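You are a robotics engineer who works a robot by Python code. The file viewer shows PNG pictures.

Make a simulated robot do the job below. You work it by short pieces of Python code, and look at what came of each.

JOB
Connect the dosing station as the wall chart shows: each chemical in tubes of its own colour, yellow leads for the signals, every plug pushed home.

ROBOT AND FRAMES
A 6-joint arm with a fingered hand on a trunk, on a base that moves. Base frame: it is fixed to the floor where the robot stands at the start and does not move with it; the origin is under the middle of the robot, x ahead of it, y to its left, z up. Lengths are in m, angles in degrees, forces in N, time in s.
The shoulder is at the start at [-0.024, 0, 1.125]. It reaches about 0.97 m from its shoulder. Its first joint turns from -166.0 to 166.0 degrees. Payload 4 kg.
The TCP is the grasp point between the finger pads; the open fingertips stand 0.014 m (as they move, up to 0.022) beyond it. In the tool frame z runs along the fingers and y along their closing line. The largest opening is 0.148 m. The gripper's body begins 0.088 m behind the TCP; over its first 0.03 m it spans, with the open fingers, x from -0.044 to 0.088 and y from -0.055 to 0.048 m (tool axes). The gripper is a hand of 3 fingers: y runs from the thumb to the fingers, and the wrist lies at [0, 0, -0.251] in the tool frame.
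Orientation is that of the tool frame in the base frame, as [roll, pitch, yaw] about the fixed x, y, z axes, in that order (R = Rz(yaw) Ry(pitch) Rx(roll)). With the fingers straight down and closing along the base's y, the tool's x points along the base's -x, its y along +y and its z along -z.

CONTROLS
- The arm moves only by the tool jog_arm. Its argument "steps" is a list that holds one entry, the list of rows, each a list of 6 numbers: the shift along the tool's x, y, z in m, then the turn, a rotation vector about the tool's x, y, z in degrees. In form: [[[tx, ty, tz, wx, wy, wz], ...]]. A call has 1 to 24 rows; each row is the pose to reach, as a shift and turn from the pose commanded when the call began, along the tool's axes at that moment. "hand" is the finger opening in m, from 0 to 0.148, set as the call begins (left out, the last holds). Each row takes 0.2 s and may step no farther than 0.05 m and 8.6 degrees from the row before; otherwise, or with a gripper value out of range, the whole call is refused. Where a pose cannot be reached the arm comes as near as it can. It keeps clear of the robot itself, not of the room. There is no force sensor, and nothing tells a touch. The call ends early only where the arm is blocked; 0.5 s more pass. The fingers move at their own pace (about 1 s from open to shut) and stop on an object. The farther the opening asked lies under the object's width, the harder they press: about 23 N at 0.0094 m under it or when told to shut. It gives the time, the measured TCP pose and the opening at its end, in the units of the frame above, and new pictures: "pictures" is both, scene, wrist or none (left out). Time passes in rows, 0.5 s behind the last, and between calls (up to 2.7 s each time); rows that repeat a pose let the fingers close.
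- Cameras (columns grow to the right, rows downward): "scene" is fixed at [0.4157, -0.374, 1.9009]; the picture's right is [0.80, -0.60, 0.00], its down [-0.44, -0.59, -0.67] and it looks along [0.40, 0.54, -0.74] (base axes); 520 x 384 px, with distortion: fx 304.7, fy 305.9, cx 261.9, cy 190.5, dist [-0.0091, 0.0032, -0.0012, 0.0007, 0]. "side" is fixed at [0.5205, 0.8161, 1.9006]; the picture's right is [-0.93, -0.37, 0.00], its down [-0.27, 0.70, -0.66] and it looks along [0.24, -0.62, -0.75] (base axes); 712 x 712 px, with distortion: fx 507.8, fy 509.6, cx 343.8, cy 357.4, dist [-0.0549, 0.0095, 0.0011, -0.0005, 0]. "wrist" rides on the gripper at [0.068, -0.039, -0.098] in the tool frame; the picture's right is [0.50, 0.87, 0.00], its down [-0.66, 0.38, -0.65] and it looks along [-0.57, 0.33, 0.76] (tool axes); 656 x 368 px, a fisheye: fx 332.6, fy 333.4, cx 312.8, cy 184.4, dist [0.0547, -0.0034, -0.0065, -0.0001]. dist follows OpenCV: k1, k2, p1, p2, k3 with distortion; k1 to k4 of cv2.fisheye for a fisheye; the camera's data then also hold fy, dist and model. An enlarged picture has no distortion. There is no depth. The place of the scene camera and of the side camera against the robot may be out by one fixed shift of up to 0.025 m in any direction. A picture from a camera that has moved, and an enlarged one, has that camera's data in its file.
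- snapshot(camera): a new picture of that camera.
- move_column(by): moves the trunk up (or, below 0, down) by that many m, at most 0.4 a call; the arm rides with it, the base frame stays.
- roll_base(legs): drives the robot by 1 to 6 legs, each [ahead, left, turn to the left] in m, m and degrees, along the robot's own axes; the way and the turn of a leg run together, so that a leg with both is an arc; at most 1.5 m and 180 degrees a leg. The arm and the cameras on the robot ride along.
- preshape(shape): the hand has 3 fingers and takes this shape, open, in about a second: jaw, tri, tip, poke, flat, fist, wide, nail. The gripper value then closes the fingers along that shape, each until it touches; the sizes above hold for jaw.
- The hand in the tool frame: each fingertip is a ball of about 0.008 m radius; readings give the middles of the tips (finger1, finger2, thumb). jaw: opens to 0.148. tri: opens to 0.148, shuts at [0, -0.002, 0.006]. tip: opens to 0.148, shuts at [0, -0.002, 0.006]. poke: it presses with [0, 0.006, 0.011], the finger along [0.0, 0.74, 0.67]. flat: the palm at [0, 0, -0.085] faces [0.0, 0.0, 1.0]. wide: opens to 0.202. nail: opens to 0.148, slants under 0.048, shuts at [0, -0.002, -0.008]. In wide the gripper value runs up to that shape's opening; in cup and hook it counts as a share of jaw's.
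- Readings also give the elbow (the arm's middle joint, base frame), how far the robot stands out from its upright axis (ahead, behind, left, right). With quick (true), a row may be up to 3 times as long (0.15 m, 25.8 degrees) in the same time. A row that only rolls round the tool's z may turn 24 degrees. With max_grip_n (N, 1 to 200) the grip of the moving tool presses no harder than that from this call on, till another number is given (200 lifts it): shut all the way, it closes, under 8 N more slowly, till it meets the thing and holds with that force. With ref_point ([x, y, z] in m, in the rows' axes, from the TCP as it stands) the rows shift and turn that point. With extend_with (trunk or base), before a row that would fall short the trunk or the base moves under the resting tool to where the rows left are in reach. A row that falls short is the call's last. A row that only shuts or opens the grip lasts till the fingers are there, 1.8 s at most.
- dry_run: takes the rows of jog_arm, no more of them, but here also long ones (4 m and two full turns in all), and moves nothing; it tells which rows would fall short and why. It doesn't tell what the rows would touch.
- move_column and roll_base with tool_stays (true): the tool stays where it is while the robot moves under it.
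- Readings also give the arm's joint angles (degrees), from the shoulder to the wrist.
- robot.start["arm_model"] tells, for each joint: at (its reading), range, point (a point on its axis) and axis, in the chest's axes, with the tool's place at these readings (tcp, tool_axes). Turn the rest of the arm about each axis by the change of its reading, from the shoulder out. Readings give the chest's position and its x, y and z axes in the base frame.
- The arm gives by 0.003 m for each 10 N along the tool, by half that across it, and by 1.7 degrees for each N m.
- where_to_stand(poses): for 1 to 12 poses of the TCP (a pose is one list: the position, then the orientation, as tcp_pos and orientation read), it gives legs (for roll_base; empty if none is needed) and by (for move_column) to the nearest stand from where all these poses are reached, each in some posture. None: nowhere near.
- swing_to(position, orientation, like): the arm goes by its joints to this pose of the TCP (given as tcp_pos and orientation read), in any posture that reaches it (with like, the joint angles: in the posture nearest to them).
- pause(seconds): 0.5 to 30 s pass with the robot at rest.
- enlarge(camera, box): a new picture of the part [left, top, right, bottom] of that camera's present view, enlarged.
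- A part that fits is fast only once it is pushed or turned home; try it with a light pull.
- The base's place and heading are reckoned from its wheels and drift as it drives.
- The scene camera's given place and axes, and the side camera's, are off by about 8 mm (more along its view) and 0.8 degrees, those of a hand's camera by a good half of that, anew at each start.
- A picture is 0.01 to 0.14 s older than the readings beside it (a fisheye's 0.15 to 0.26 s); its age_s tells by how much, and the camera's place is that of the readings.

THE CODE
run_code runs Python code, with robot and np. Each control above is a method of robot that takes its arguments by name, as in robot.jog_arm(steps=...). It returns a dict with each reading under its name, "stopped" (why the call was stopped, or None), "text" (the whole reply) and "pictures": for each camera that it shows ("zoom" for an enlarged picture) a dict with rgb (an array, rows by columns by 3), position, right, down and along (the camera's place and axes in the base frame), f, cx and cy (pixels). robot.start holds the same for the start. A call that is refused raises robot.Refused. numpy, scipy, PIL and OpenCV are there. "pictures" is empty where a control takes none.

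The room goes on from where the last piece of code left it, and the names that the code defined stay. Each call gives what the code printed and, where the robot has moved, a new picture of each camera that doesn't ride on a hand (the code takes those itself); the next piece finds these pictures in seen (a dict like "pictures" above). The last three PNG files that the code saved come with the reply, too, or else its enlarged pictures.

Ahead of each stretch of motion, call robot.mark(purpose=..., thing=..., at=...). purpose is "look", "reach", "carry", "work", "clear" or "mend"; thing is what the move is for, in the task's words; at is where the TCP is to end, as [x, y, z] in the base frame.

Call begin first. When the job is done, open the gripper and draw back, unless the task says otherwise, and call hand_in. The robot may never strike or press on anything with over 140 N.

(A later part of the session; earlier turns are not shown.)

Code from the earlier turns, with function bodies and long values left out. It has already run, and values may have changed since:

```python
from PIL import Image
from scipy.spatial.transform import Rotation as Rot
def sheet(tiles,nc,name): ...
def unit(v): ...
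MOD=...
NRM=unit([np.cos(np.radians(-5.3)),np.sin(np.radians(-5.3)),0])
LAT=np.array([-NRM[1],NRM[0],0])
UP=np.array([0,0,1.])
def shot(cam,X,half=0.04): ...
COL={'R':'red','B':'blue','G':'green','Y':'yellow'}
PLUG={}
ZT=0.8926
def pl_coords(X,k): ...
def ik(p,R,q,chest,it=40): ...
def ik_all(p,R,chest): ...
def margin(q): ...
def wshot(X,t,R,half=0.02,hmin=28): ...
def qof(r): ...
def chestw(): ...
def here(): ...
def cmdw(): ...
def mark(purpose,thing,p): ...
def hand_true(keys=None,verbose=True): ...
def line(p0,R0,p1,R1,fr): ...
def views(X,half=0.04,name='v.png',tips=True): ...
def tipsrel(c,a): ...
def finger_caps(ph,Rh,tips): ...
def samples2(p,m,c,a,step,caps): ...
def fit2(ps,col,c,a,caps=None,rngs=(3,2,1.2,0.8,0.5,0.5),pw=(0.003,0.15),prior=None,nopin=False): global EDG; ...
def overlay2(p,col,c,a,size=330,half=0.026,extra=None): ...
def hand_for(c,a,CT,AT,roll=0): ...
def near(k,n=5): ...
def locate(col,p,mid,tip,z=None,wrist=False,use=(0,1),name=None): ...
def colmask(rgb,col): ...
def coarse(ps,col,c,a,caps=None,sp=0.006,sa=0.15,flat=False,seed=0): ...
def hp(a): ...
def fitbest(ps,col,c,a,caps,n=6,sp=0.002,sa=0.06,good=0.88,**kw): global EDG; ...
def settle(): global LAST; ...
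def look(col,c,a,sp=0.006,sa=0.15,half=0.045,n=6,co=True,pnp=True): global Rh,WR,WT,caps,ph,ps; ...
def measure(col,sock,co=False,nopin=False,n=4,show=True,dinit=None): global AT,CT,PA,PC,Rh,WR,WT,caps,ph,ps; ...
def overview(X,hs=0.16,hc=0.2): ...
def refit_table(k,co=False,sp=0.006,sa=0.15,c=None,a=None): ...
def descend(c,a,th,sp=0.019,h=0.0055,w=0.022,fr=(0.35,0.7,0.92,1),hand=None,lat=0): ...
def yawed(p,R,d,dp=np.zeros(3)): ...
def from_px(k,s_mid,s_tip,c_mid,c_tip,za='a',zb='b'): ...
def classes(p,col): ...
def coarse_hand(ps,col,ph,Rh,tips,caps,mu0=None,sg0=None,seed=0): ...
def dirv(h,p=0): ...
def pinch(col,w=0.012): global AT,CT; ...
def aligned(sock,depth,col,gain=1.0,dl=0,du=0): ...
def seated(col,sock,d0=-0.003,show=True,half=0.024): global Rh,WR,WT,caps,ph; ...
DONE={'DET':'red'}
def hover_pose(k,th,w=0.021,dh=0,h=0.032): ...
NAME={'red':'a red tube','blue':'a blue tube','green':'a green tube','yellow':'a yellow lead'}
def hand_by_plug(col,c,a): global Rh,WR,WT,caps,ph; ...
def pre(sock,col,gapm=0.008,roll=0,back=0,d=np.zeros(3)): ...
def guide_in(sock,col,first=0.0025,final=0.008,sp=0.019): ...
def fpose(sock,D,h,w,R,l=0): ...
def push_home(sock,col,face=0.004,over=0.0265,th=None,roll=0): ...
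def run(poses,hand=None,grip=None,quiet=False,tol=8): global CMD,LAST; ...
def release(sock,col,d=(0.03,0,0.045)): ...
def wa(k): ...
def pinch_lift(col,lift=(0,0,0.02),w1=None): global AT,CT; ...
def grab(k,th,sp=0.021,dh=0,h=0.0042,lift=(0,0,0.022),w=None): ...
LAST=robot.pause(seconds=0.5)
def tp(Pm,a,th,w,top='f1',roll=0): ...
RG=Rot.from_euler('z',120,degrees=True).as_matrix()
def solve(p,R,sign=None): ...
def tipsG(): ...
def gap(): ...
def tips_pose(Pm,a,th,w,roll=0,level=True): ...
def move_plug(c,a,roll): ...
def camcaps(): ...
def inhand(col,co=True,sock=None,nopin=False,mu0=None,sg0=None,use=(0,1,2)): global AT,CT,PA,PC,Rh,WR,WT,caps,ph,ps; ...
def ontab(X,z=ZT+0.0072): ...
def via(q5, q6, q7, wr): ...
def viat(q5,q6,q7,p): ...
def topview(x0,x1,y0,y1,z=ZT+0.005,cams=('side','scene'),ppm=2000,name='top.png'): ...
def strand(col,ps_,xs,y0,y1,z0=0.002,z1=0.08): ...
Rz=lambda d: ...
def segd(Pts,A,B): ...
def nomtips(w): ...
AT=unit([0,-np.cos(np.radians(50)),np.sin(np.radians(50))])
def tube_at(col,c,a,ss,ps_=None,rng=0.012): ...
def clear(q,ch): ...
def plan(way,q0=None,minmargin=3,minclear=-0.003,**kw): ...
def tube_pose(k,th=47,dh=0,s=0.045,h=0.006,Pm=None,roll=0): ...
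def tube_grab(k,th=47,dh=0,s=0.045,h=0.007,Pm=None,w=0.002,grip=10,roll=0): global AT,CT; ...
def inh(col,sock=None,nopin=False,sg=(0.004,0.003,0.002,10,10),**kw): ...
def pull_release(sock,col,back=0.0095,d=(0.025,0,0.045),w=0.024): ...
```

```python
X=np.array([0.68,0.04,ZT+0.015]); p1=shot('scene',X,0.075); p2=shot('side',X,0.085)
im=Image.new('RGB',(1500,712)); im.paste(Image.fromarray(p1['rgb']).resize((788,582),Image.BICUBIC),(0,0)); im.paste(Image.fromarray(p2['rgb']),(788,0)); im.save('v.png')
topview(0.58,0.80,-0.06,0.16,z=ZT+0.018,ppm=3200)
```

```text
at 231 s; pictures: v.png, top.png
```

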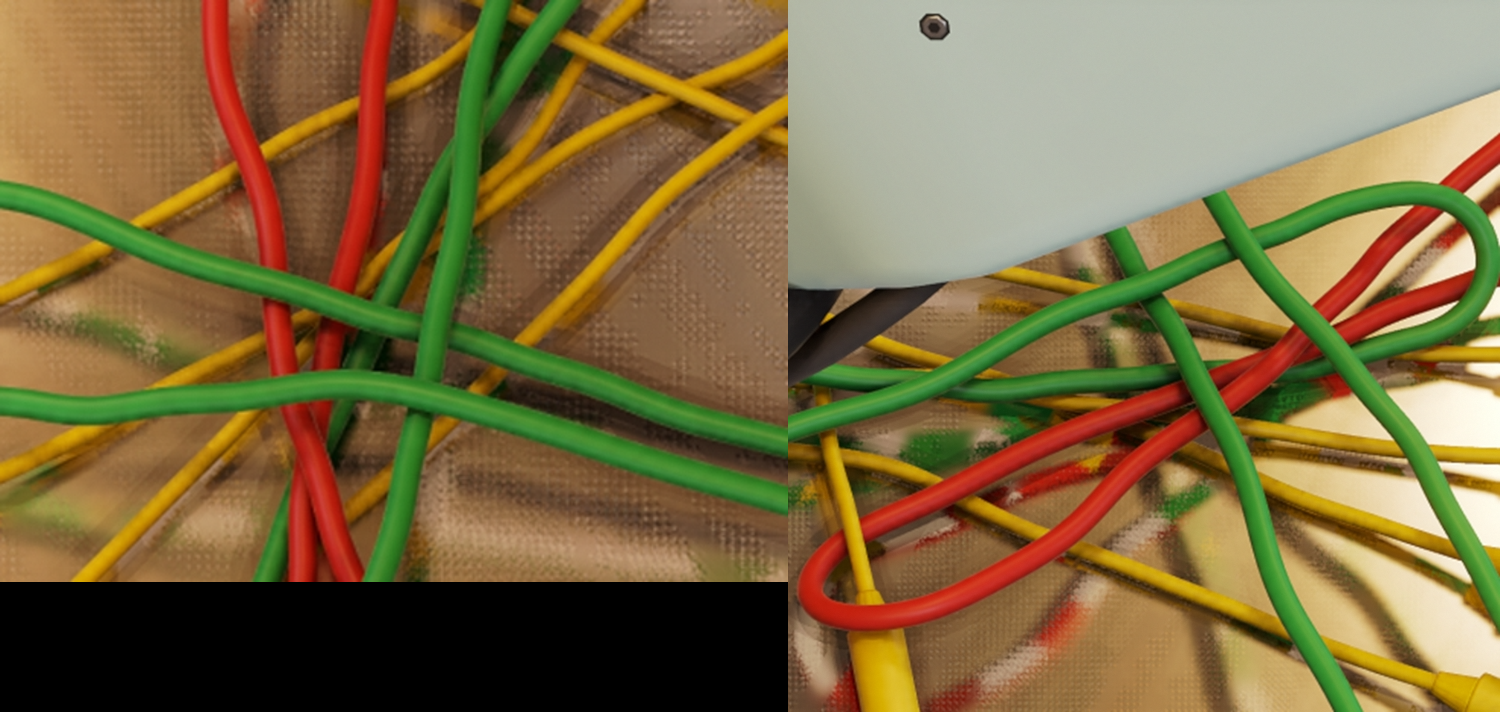

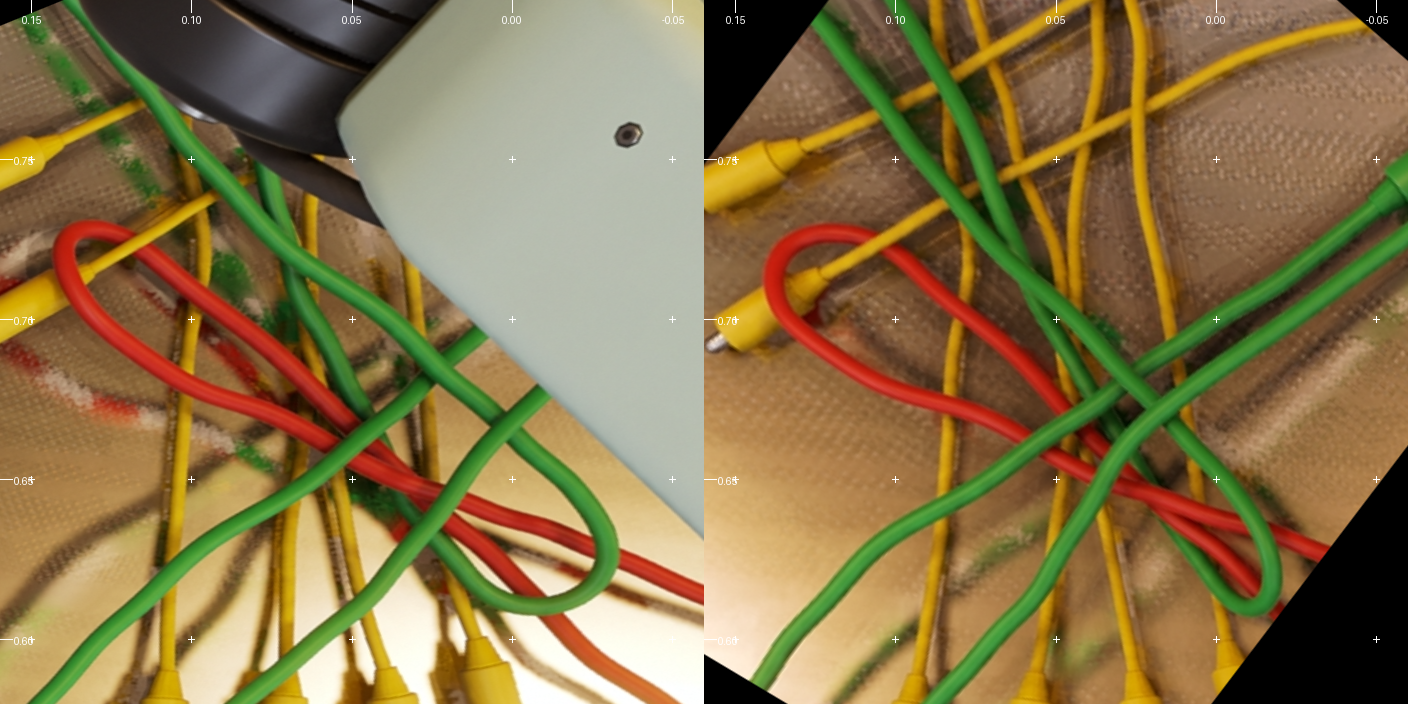

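```python
ph,Rh,WT,WR,ob=hand_true(); tl=refit_table('G1b')+refit_table('G1a'); sheet(tl,4,'fit.png')
c,a=PLUG['G1b']; S0=shot('scene',c-0.05*a,0.08); S1=shot('side',c-0.05*a,0.08)
tube_at('green',c,a,[0.035,0.045,0.055,0.07,0.09],[S0,S1])
c2,a2=PLUG['G1a']; l=unit(np.cross(UP,a))
for s in (0,0.027,0.045,0.06): X=c2-s*a2; print('G1a pt',s,'along %.1f left %.1f'%((X-c)@a*1000,(X-c)@l*1000))
topview(0.76,0.93,0.06,0.23,z=ZT+0.007,ppm=3500)
```

```text
pnp ['DESC', 'A', 'B', 'C', 'D', 'WASH', 'BOILER', 'PROBE'] dt [ 0.22   -1.3784  0.2241] dr [ 0.1052  0.0621 -0.002 ] res [0.01 0.03 0.01 0.04 0.03 0.11 0.09 0.08]
G1b [0.8799 0.1875 0.8866] heading 35.2 pitch 1.4 [(45, 0.87), (130, 0.82)]
G1a [0.8928 0.152  0.8959] heading 29.3 pitch 0.3 [(132, 0.89)]
s 35 left -3.6 h 10.4 r 3.1 | s 45 left -4.3 h 5.4 r 3.6 | s 55 left -2.1 h 8.3 r 2.8 | s 70 left -0.9 h 9.5 r 2.7 | s 90 left -0.9 h 10.6 r 1.5 | 
G1a pt 0 along -9.7 left -36.4
G1a pt 0.027 along -36.5 left -33.7
G1a pt 0.045 along -54.4 left -31.8
G1a pt 0.06 along -69.3 left -30.3
at 231 s; pictures: fit.png, top.png
```

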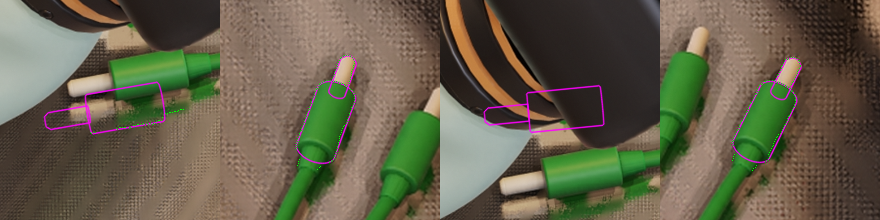

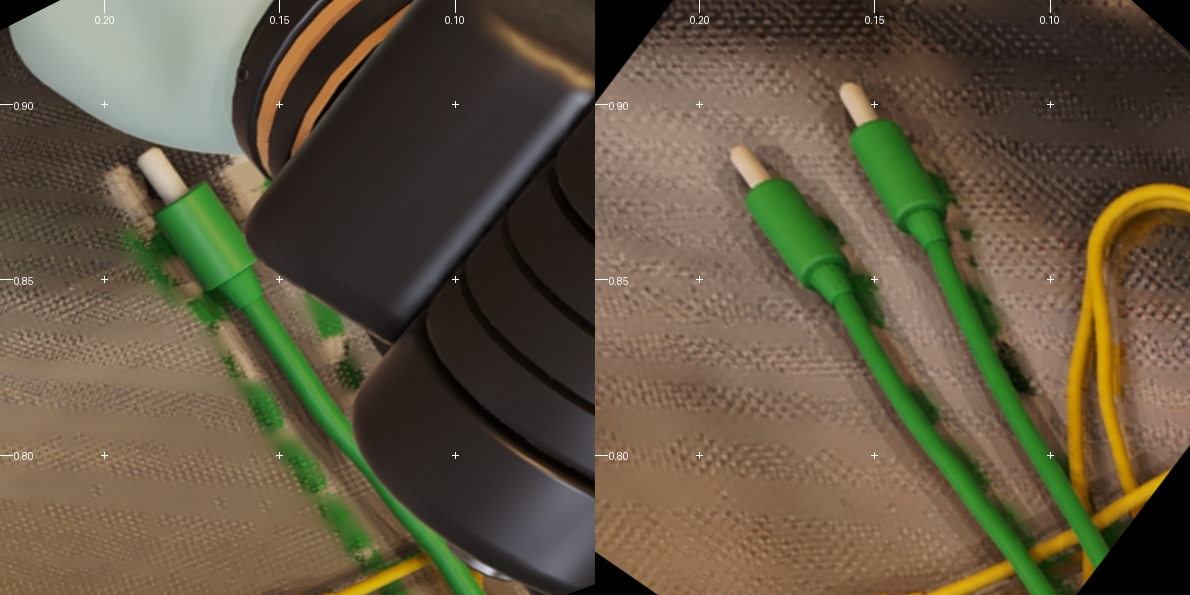

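```python
def flatfit(k,views_=('side','scene'),c=None,a=None,wrist=False):
    col=COL[k[0]]; m=MOD['sig' if k[0]=='Y' else 'tube']
    if c is None: c,a=PLUG[k]
    ps=[shot(v,c-0.01*a,0.045) for v in views_]+([wshot(c-0.01*a,WT,WR,half=0.045)] if wrist else []); p_,R_=here(); caps=finger_caps(p_,R_,LAST['fingertips'])
    c=c.copy(); c[2]=ZT+m['R']
    c,a,info=fit2(ps,col,c,a,caps,rngs=(3,2,1.2,0.8,0.5),prior=lambda c_,a_:[(c_[2]-ZT-m['R'])/0.0001,a_[2]/0.1*0.3]); PLUG[k]=(c,a); print(k,c,hp(a),info)
    return [overlay2(p,col,c,a,size=220,half=0.04) for p in ps]
tl=flatfit('G1b',('scene',),np.array([0.873,0.180,0.9]),dirv(35.5))+flatfit('G1a',('scene',),np.array([0.891,0.150,0.9]),dirv(29.4)); sheet(tl,2,'fit.png')
def qcur(): return ik(*cmdw(),qof(LAST),chestw())[0]
def solve_near(p,R,q0,sign=None):
    so=[q for q in ik_all(p,R,chestw()) if margin(q)>4 and (sign is None or q[4]*sign>0)]
    return min(so,key=lambda q:np.abs(q-q0)[3:].sum()) if so else None
def route(end,vias=(),sign=None,**kw):
    """joint-space path; each via is (share of the wrist turn, TCP position)"""
    q0=qcur(); qe=solve_near(*end,q0,sign); way=[]
    for f,p in vias: w=np.degrees(q0+(qe-q0)*f)[3:]; way.append(viat(*w,np.array(p)))
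    P_=plan(way+[qe],**kw); o=[]
    for p,R in P_[::max(1,len(P_)//6)]+[P_[-1]]:
        Rg=R@RG; a=Rg@AT; l=-Rg[:,0]; o.append('(%.3f %.3f %.3f h%.0f p%.0f r%.0f)'%(*p,np.degrees(np.arctan2(a[1],a[0])),np.degrees(np.arcsin(a[2])),np.degrees(np.arcsin(l[2]))))
    print(' '.join(o)); return P_
def side_pose(k,th,w,dl,h,s=0.047,dh=0):
    c,a=PLUG[k]; l=unit(np.cross(UP,a)); Pm=c-s*a+dl*l; Pm[2]=ZT+h; return tips_pose(Pm,Rz(dh)@a,th,w)
hov=side_pose('G1b',33,0.045,0.0125,0.038,s=0.05,dh=-6)
P_=route(hov,[(0.35,[0.875,0.27,1.09]),(0.8,[0.835,0.18,0.995])])
```

```text
G1b [0.8736 0.1798 0.8998] heading 35.6 pitch 0.0 [(128, 0.86)]
G1a [0.8908 0.1499 0.8998] heading 29.4 pitch 0.1 [(135, 0.89)]
rows 9 min clear 0.056 table0 at 8 margin 34 min|q6| 2 end q [ 15.  27. 109.  65.  27. -42.]
(0.905 0.334 1.117 h-5 p3 r-1) (0.900 0.307 1.104 h-2 p2 r-3) (0.892 0.275 1.082 h1 p1 r-4) (0.882 0.246 1.057 h4 p-2 r-5) (0.870 0.221 1.030 h8 p-5 r-5) (0.856 0.198 1.001 h11 p-9 r-4) (0.844 0.181 0.976 h14 p-12 r-2) (0.837 0.171 0.957 h17 p-14 r-1) (0.834 0.166 0.944 h18 p-15 r-0) (0.834 0.166 0.944 h18 p-15 r-0)
at 231 s; pictures: fit.png
```

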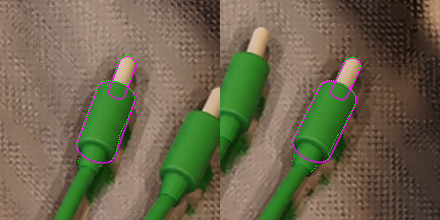

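```python
mark('reach','green tube just behind its first plug',hov[0]); run(P_,hand=0.045)
```

```text
t 233.0 err [ 0.6  1.7 -0.8] [-0.2 -0.2  0.1] w 0.0458 tips [[26.0, 14.4, 5.9], [-26.3, 15.6, 5.3], [0.1, -30.9, 5.7]] q [ 15.  26. 109.  66.  26. -42.]
at 233 s; pictures: scene, side
```

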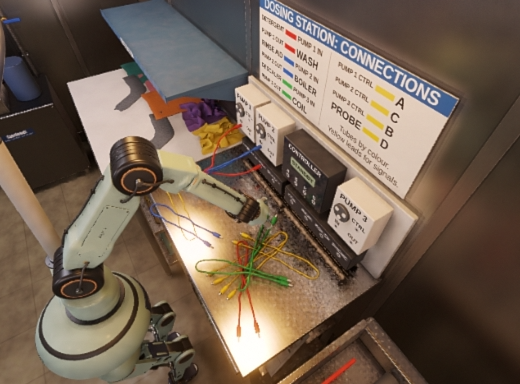

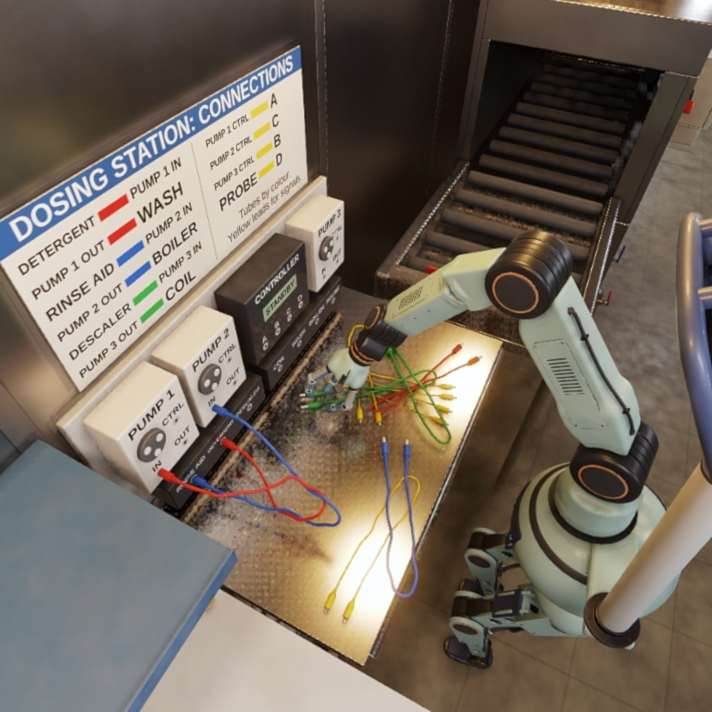

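```python
c,a=PLUG['G1b']; hand_by_plug('green',c,a); ps=views(c-0.04*a+[0,0,0.012],0.06)
```

```text
socks 0 plug shift [-1.1 -3.2  0.1] [(59, 0.92)] true-cmd [ 1.7  4.9 -0.9]
f1 over table 61.5 along -8.2 lat 12.2 up 54.3 dist 55.7
f2 over table 37.7 along -48.5 lat -11.1 up 30.5 dist 32.5
th over table 37.0 along -43.2 lat 42.1 up 29.8 dist 51.6
at 233 s; pictures: fit.png, v.png
```

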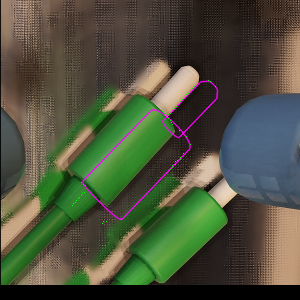

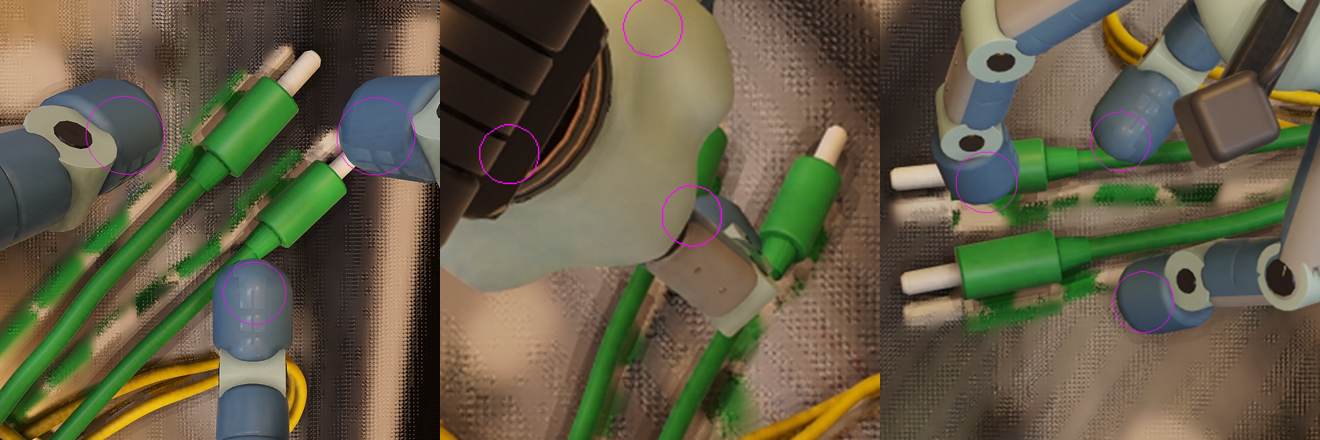

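```python
ph,Rh,WT,WR,ob=hand_true(); c,a=PLUG['G1b']; caps=finger_caps(ph,Rh,LAST['fingertips'])
p=wshot(c-0.008*a,WT,WR,half=0.05); p2=shot('side',c-0.008*a,0.05); sheet([overlay2(p,'green',c,a,size=400,half=0.045),overlay2(p2,'green',c,a,size=400,half=0.045)],2,'fit.png'); print(ph-cmdw()[0])
```

```text
pnp [] dt [0. 0. 0.] dr [0. 0. 0.] res []
[ 0.0006  0.0017 -0.0008]
at 233 s; pictures: fit.png
```

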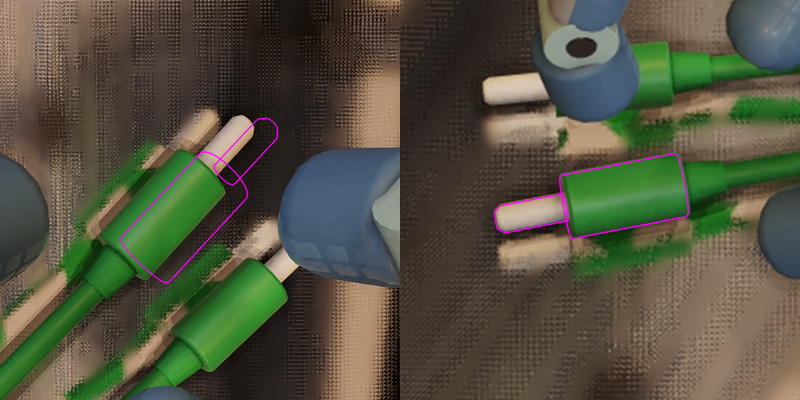

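```python
def hand_by_plug(col,c,a):
    global ph,Rh,WT,WR,caps
    ph,Rh,WT,WR,ob=hand_true(verbose=False); pc,Rc=cmdw()
    p=wshot(c-0.008*a,WT,WR,half=0.045); caps=finger_caps(ph,Rh,LAST['fingertips']); d=unit(c-WT)
    c0,a0=coarse([p],col,c,a,caps,sp=0.004,sa=0.02); c0=WT+(c0-WT)*((c-WT)@d)/((c0-WT)@d)
    cc,aa,info=fit2([p],col,c0,a,caps,rngs=(2,1.5,1.2,0.8,0.5),pw=(0.004,0.01),prior=lambda c_,a_:[((c_-c)@d)/0.0001])
    overlay2(p,col,cc,aa,size=300,half=0.04).save('fit.png')
    ph=ph-(cc-c); WT=WT-(cc-c)
    print('socks',len(ob),'plug shift',((cc-c)*1000).round(1),info,'true-cmd',((ph-pc)*1000).round(1)); tipsrel(c,a)
    return bool(info) and info[0][1]>0.65 and np.linalg.norm(cc-c)<0.007
hand_by_plug('green',c,a); ps=views(c-0.04*a+[0,0,0.012],0.06)
```

```text
socks 0 plug shift [-4.3  0.8 -2.9] [(189, 0.86)] true-cmd [4.9 0.9 2.1]
f1 over table 64.5 along -7.9 lat 7.1 up 57.3 dist 57.7
f2 over table 40.7 along -48.2 lat -16.2 up 33.5 dist 37.2
th over table 40.0 along -42.9 lat 37.0 up 32.8 dist 49.4
at 233 s; pictures: fit.png, v.png
```

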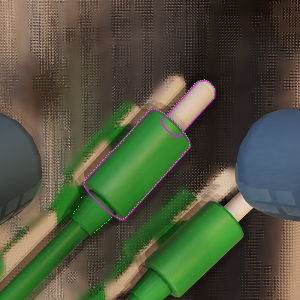

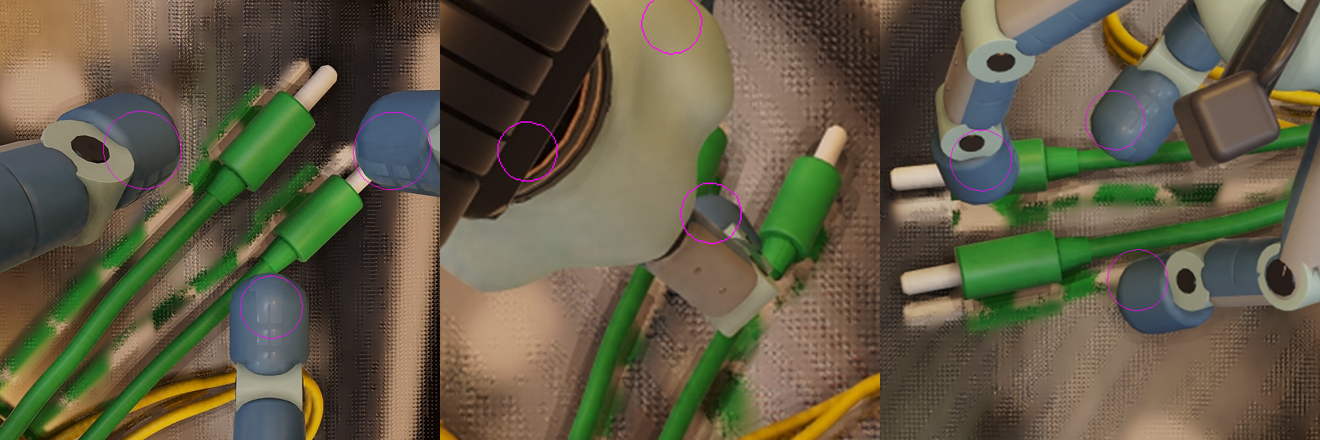

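```python
pc,Rc=cmdw(); ph=here()[0]+0.35*(ph-here()[0]); off=ph-pc; print(off)
A1=side_pose('G1b',33,0.045,0.0125,0.02,s=0.05,dh=-6); A2=side_pose('G1b',33,0.045,0.012,0.0095,s=0.05,dh=-6); A3=side_pose('G1b',36,0.045,0.004,0.0082,s=0.05,dh=-7); A4=side_pose('G1b',41,0.045,-0.002,0.008,s=0.051,dh=-8)
E=tube_pose('G1b',47,-8,0.045,0.0075); print(A4[0]-E[0])
run([(p-off,R) for p,R in (A1,A2,A3,A4)])
pc,Rc=cmdw(); run(line(pc,Rc,E[0]-off,E[1],(0.3,0.65,0.9,1,1)),hand=0.002,grip=10)
AT=(E[1]@RG).T@a; CT=np.array([0,0.005,0.006])+0.045*AT
```

```text
[0.0021 0.0014 0.0002]
[ 0.0037 -0.0012  0.0071]
t 234.2 err [-0.7  1.3  2.5] [ 0.2  0.  -0.2] w 0.0448 tips [[26.0, 14.4, 5.9], [-26.3, 15.6, 5.3], [1.2, -30.0, 5.9]] q [ 18.  31. 113.  94.  30. -71.]
t 235.8 err [0.4 0.2 2.6] [-0.3 -0.3 -0.2] w 0.002 tips [[9.2, 5.1, 5.9], [-9.3, 8.2, 6.7], [0.1, -9.5, 6.0]] q [ 20.  33. 116. 108.  36. -87.]
at 236 s; pictures: scene, side
```

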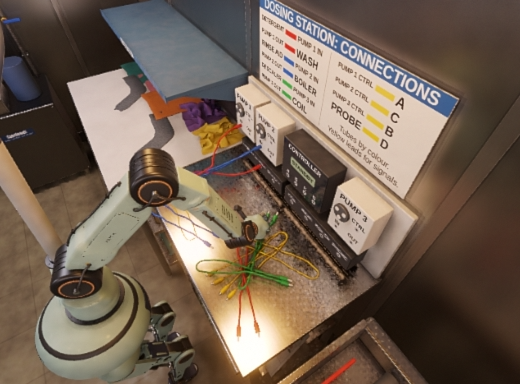

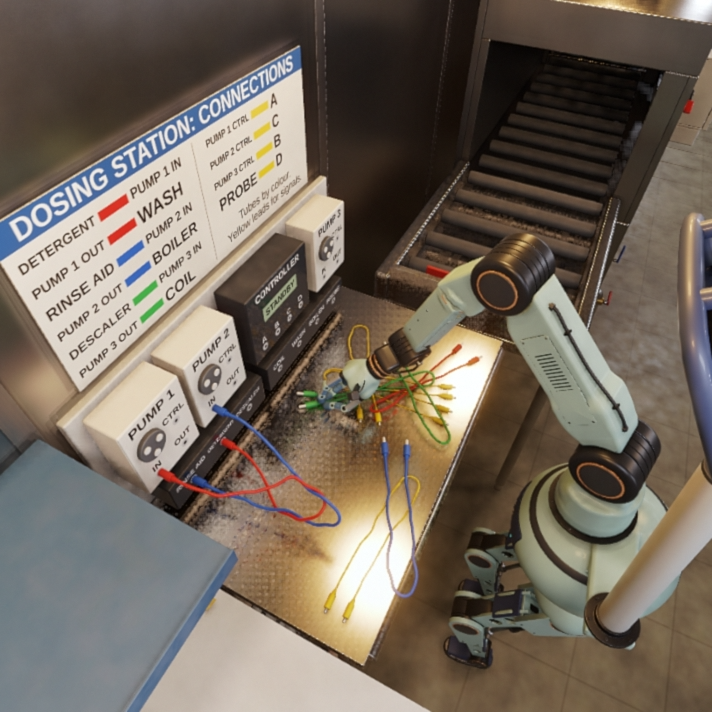

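```python
inh('green'); ps=views(ph+Rh@np.array([0,0,0.006]),0.06)
```

```text
t 235.8 w 0.002 gap 20.1 tilt 40.6 side -5.7 | (along,left,up) R,L,top [[-50.4, -8.8, 4.2], [-49.4, 11.2, 4.2], [-38.8, 2.0, 14.2]] [(142, 0.7), (88, 0.92), (158, 0.71)] socks 2 [0.8804 0.1767 0.9032] heading 33.1 pitch 6.5
at 237 s; pictures: fit.png, v.png
```

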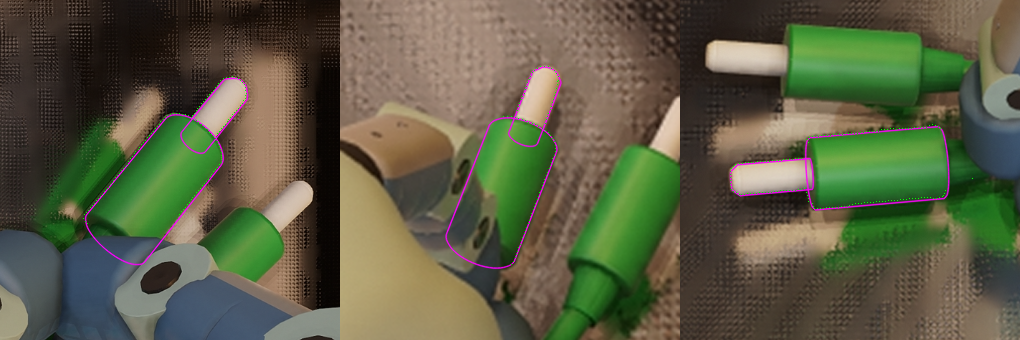

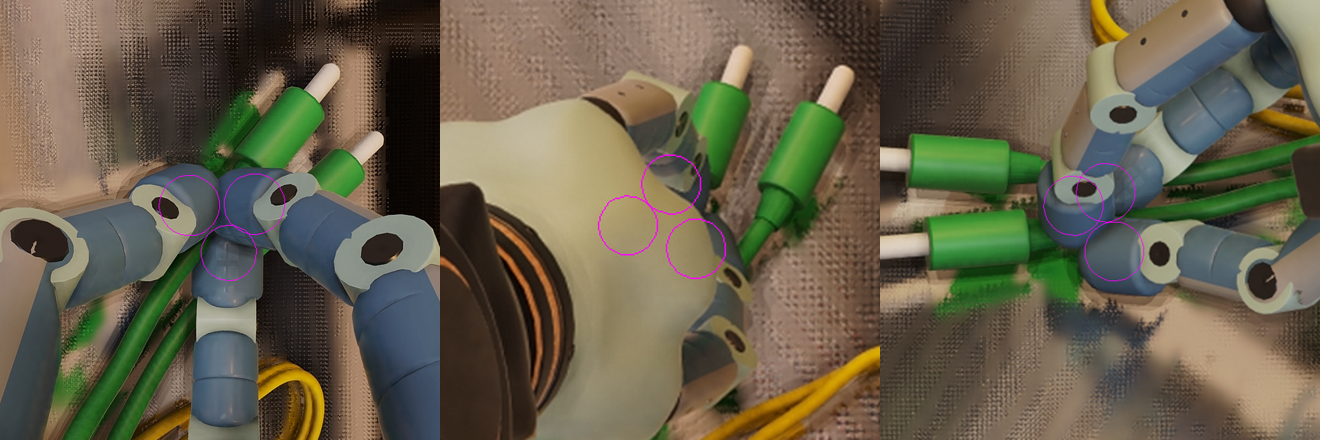

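```python
pc,Rc=cmdw(); ah=unit(PA*[1,1,0]); mark('mend','green tube, pinched too high',pc+0.004*ah)
run([(pc+0.001*ah,Rc),(pc+0.004*ah+[0,0,-0.0005],Rc)],hand=0.014)
run([cmdw()]*2,hand=0.0,grip=10); CT=CT-0.004*AT
```

```text
t 238.6 err [0.4 1.  3.8] [-0.4 -0.3 -0.2] w 0.0162 tips [[13.0, 8.2, 6.2], [-11.6, 7.0, 4.9], [-0.9, -15.3, 4.5]] q [ 19.  33. 116. 108.  36. -87.]
t 239.9 err [-0.2  1.1  2.7] [-0.3 -0.3 -0.1] w 0.0003 tips [[4.9, 2.7, 6.5], [-7.7, 6.4, 7.1], [0.1, -8.5, 7.3]] q [ 19.  33. 116. 108.  36. -87.]
at 240 s; pictures: scene, side
```

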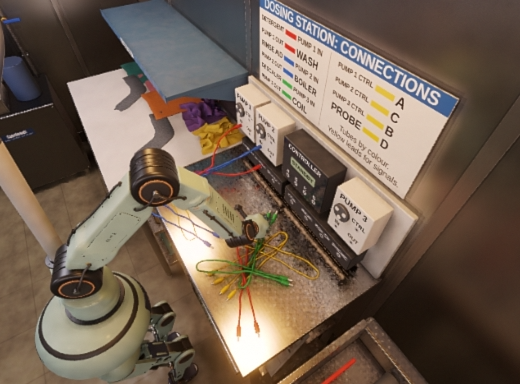

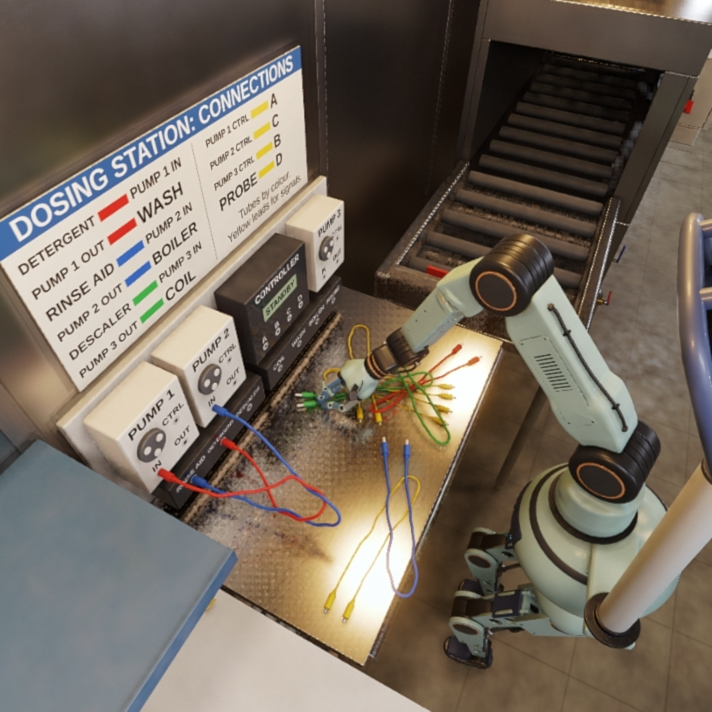

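```python
inh('green'); ps=views(ph+Rh@np.array([0,0,0.006]),0.06)
```

```text
t 239.9 w 0.0003 gap 16.8 tilt 45.8 side -5.4 | (along,left,up) R,L,top [[-50.0, -7.6, 3.0], [-48.7, 9.2, 2.4], [-43.2, 1.3, 9.9]] [(58, 0.59), (83, 0.95), (180, 0.73)] socks 2 [0.8832 0.1797 0.9008] heading 32.9 pitch 1.4
at 240 s; pictures: fit.png, v.png
```

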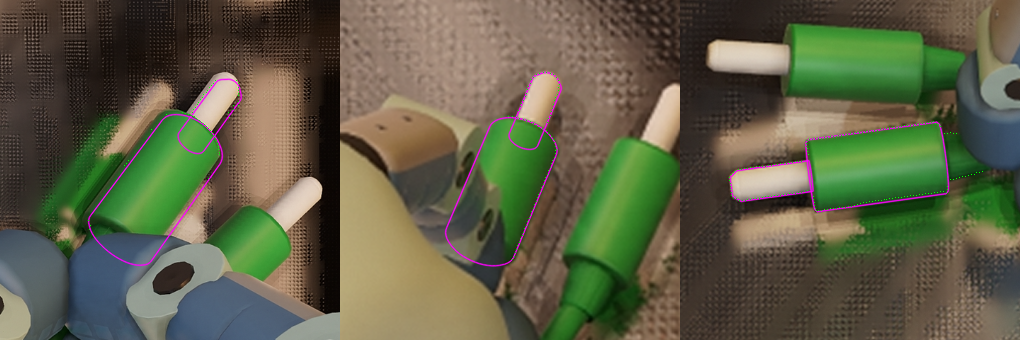

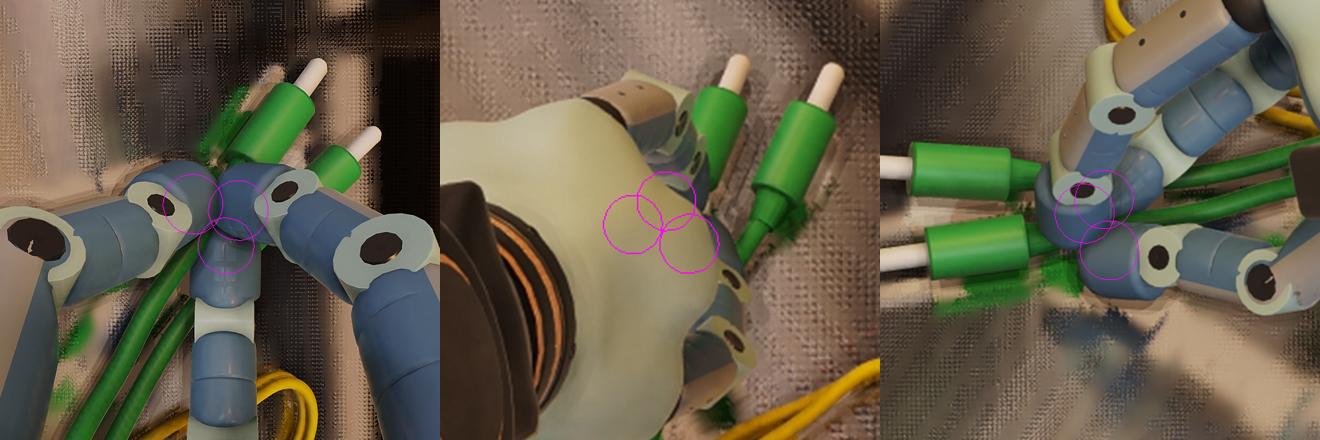

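```python
pc,Rc=cmdw(); ph=pc+np.array([0.001,0.001,0.0]); CTm,ATm=CT.copy(),AT.copy()
AT=Rot.from_rotvec([np.radians(-5),0,0]).apply(AT); CT=np.array([0,0.005,0.006])+Rot.from_rotvec([np.radians(-5),0,0]).apply(CT-np.array([0,0.005,0.006])); print(np.degrees(np.arctan2(AT[2],-AT[1])))
end=pre('DESC','green',gapm=0.011,roll=12)
P_=route(end,[(0.03,pc+[0.003,0.005,0.024]),(0.5,(pc+end[0])/2+[-0.005,0.003,0.028])],vp=0.024,vr=5.5)
mark('carry','first plug of the green tube, to DESCALER',end[0]); run(P_)
```

```text
50.81210790810346
rows 16 min clear 0.025 table0 at 4 margin 32 min|q6| 2 end q [ -7.  27. 115.  19. -21.  62.]
(0.837 0.161 0.914 h33 p-5 r1) (0.829 0.183 0.915 h30 p-12 r4) (0.825 0.194 0.913 h24 p-18 r4) (0.828 0.199 0.917 h16 p-21 r2) (0.841 0.204 0.926 h7 p-19 r-0) (0.860 0.217 0.940 h0 p-13 r0) (0.879 0.242 0.956 h-4 p-6 r5) (0.890 0.268 0.966 h-5 p-1 r10) (0.892 0.274 0.968 h-5 p-0 r12)
t 243.9 err [-0.1  0.8  1. ] [-0.1 -0.3  0.2] w 0.0003 tips [[4.4, 1.6, 5.9], [-7.7, 6.4, 7.1], [-0.1, -8.2, 7.5]] q [ -8.  26. 116.  19. -22.  62.]
at 244 s; pictures: scene, side
```

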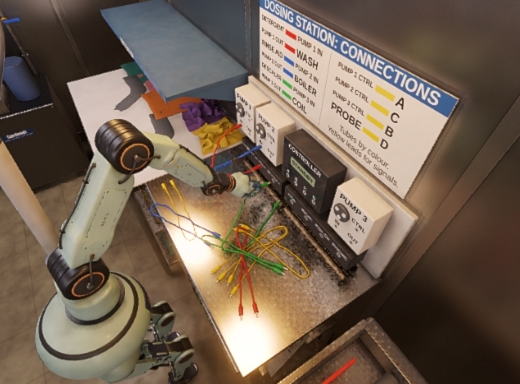

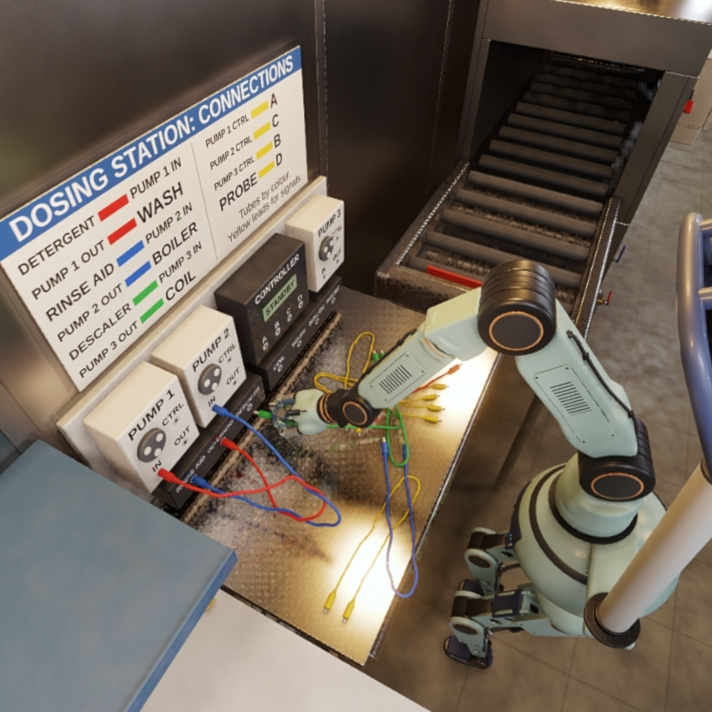

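```python
inh('green',sock='DESC'); overview(np.array([0.8,0.15,0.93]),0.24,0.24)
```

```text
t 243.9 w 0.0003 gap 16.5 tilt 61.1 side -7.2 | (along,left,up) R,L,top [[-50.6, -7.8, -0.0], [-48.5, 8.5, -0.9], [-46.5, 2.0, 7.6]] [(138, 0.54), (117, 0.71), (159, 0.74)] socks 11 [0.9448 0.2724 0.9537] heading -1.3 pitch -9.4
  tip (depth,left,up) [-12.17   2.76  -6.41] face [-27.83   1.65  -3.81] yaw 4.0 pitch -9.4 hand-cmd [ 0.4 -0.3  1.1]
at 244 s; pictures: fit.png, v.png
```

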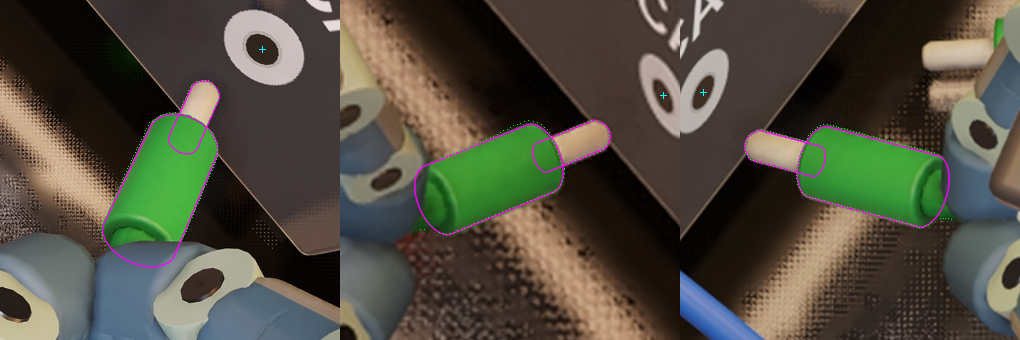

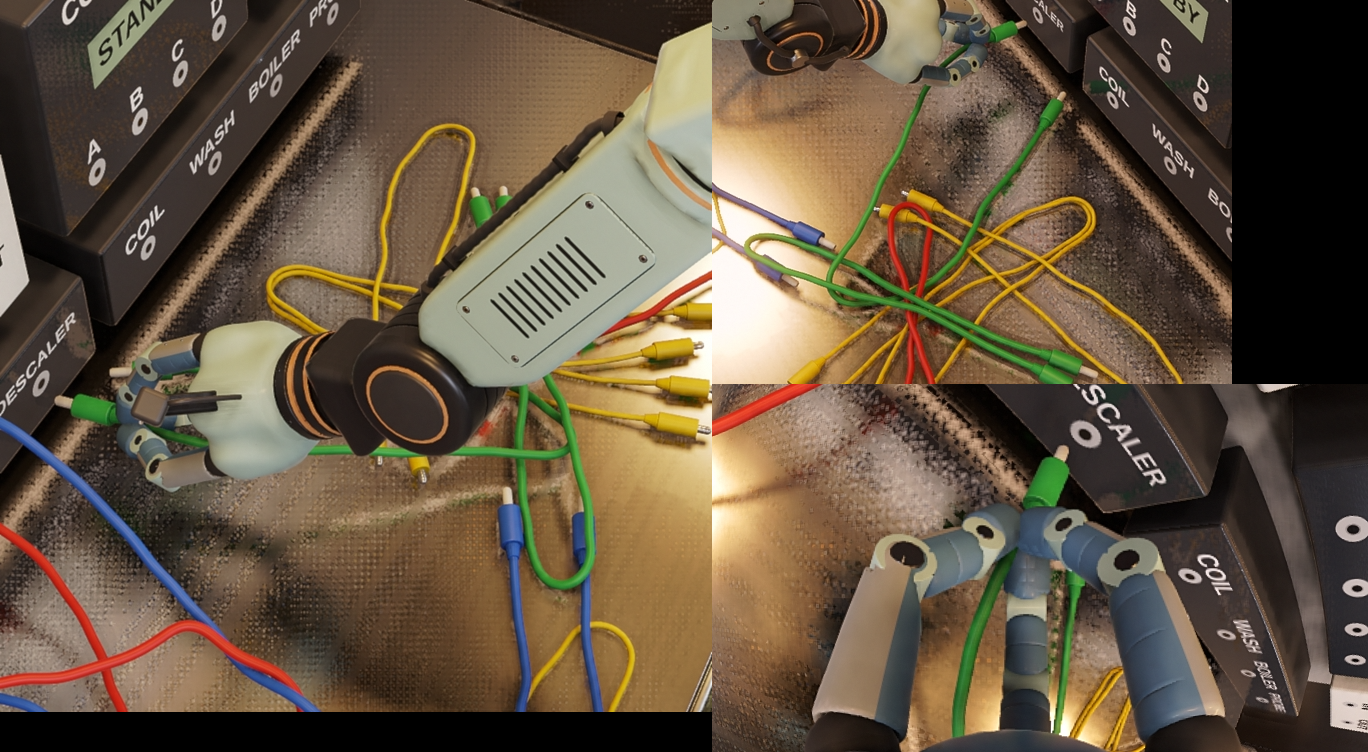

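```python
pc,Rc=cmdw(); e=aligned('DESC',-0.005,'green'); run(line(pc,Rc,*e,(0.3,0.65,0.92,1)))
```

```text
t 245.2 err [0.3 0.9 1.1] [-0.  -0.2  0.1] w 0.0003 tips [[4.5, 2.5, 6.4], [-7.7, 6.4, 7.1], [-0.1, -8.2, 7.5]] q [-10.  30. 118.  22. -38.  63.]
at 245 s; pictures: scene, side
```

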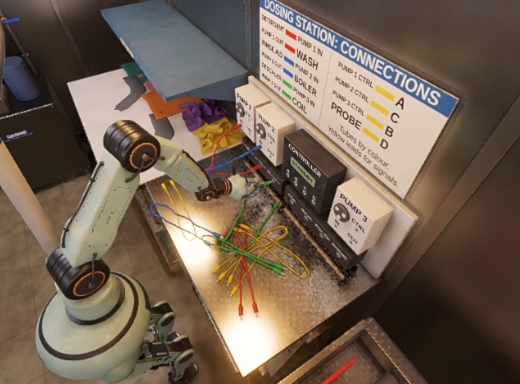

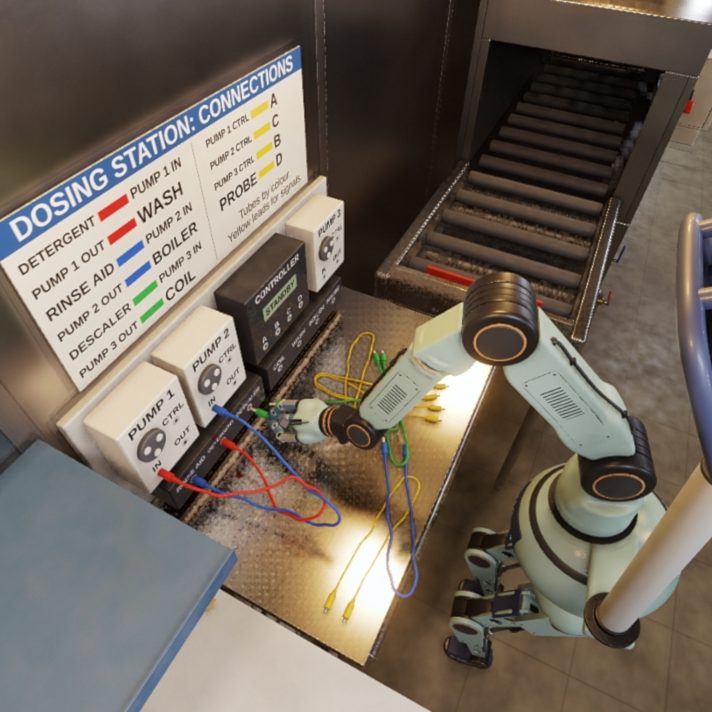

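```python
inh('green',sock='DESC',sg=(0.002,0.002,0.002,5,5))
```

```text
t 245.2 w 0.0003 gap 16.5 tilt 61.0 side -7.0 | (along,left,up) R,L,top [[-51.0, -8.6, -0.2], [-49.0, 7.7, -1.0], [-46.3, 0.4, 7.7]] [(107, 0.64), (131, 0.63), (163, 0.75)] socks 11 [0.9521 0.2713 0.9571] heading -5.2 pitch -0.5
  tip (depth,left,up) [-4.57  1.28 -0.59] face [-20.48   1.25  -0.46] yaw 0.1 pitch -0.5 hand-cmd [0.5 0.2 0.7]
at 245 s; pictures: fit.png
```

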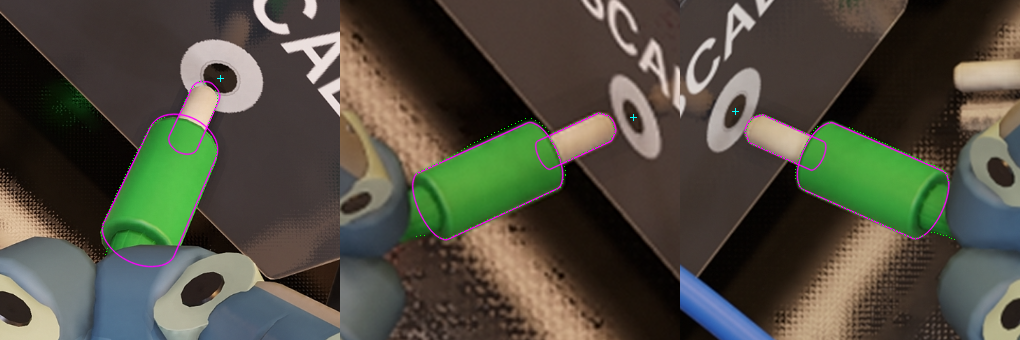

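```python
def slide_in(sock,col,final=0.012,du=0.0):
    m=MOD['sig' if col=='yellow' else 'tube']; d0=pl_coords(PC+PA*m['pl'],sock)[0]
    ds=([d0+(-0.003-d0)*f for f in (0.45,0.85)] if d0<-0.006 else [])+[-0.003,-0.0005,0.003]+([0.007,final] if final>0.009 else [final])
    way=[aligned(sock,d,col,du=du*max(d,0)/final) for d in ds]
    mark('work','plug of '+NAME[col]+' into '+sock,way[-1][0]); run(way)
slide_in('DESC','green')
```

```text
t 246.7 err [-0.5  1.7 -0. ] [-0.3 -0.1  0.3] w 0.0003 tips [[3.5, 1.4, 5.9], [-7.7, 6.4, 7.1], [-0.1, -8.2, 7.5]] q [-10.  32. 116.  22. -37.  63.]
at 247 s; pictures: scene, side
```

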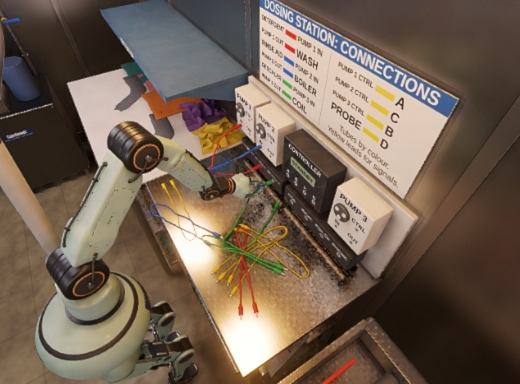

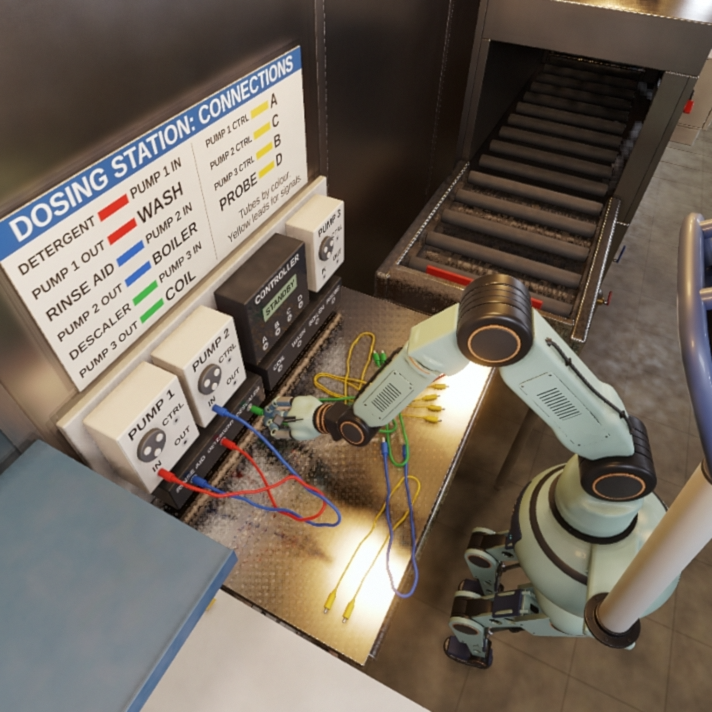

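```python
inh('green',sock='DESC',nopin=True,sg=(0.003,0.002,0.002,5,5))
```

```text
t 246.7 w 0.0003 gap 16.5 tilt 59.9 side -7.6 | (along,left,up) R,L,top [[-49.9, -7.7, 0.4], [-47.7, 8.6, -0.4], [-46.0, 1.8, 7.3]] [(106, 0.5), (98, 0.56), (109, 0.7)] socks 9 [0.9662 0.2686 0.9576] heading -4.9 pitch 1.4
  tip (depth,left,up) [ 9.66 -0.06  0.51] face [-6.25 -0.17  0.11] yaw 0.4 pitch 1.4 hand-cmd [-0.7  0.4  0.4]
at 248 s; pictures: fit.png
```

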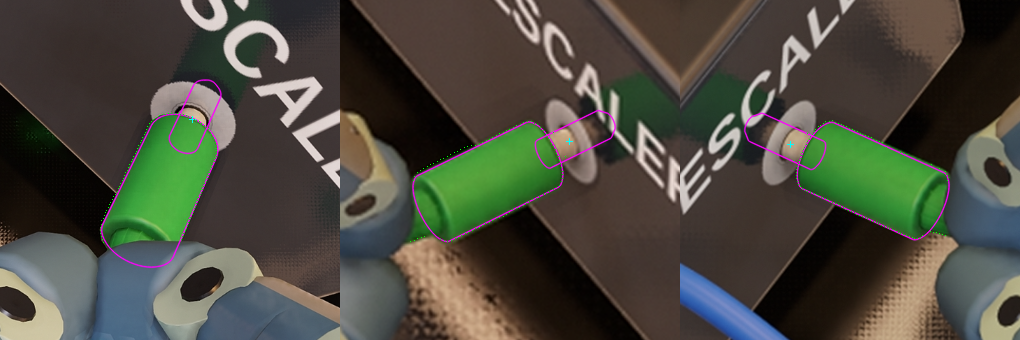

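```python
def press(sock,col,extra=0.0105,du=0.001,dl=0.0):
    """push on from the measured depth; the pinch is first centred on the socket's axis"""
    pc,Rc=cmdw(); f0=pl_coords(PC,sock); g=pl_coords(PC-0.045*PA,sock); D=-f0[0]+extra; e=-g[1]*LAT-g[2]*UP
    run([(pc+NRM*D*f+e*min(1,3*f)+(UP*du+LAT*dl)*f,Rc) for f in (0.14,0.38,0.64,0.86,1)],tol=14)
press('DESC','green',du=0.0003)
```

```text
t 249.0 err [-7.9  3.1  0.1] [-0.4  0.3  0.3] w 0.0003 tips [[2.5, 1.6, 5.1], [-8.2, 5.5, 6.5], [-0.3, -7.7, 7.1]] q [ -9.  32. 113.  23. -35.  62.]
at 249 s; pictures: scene, side
```

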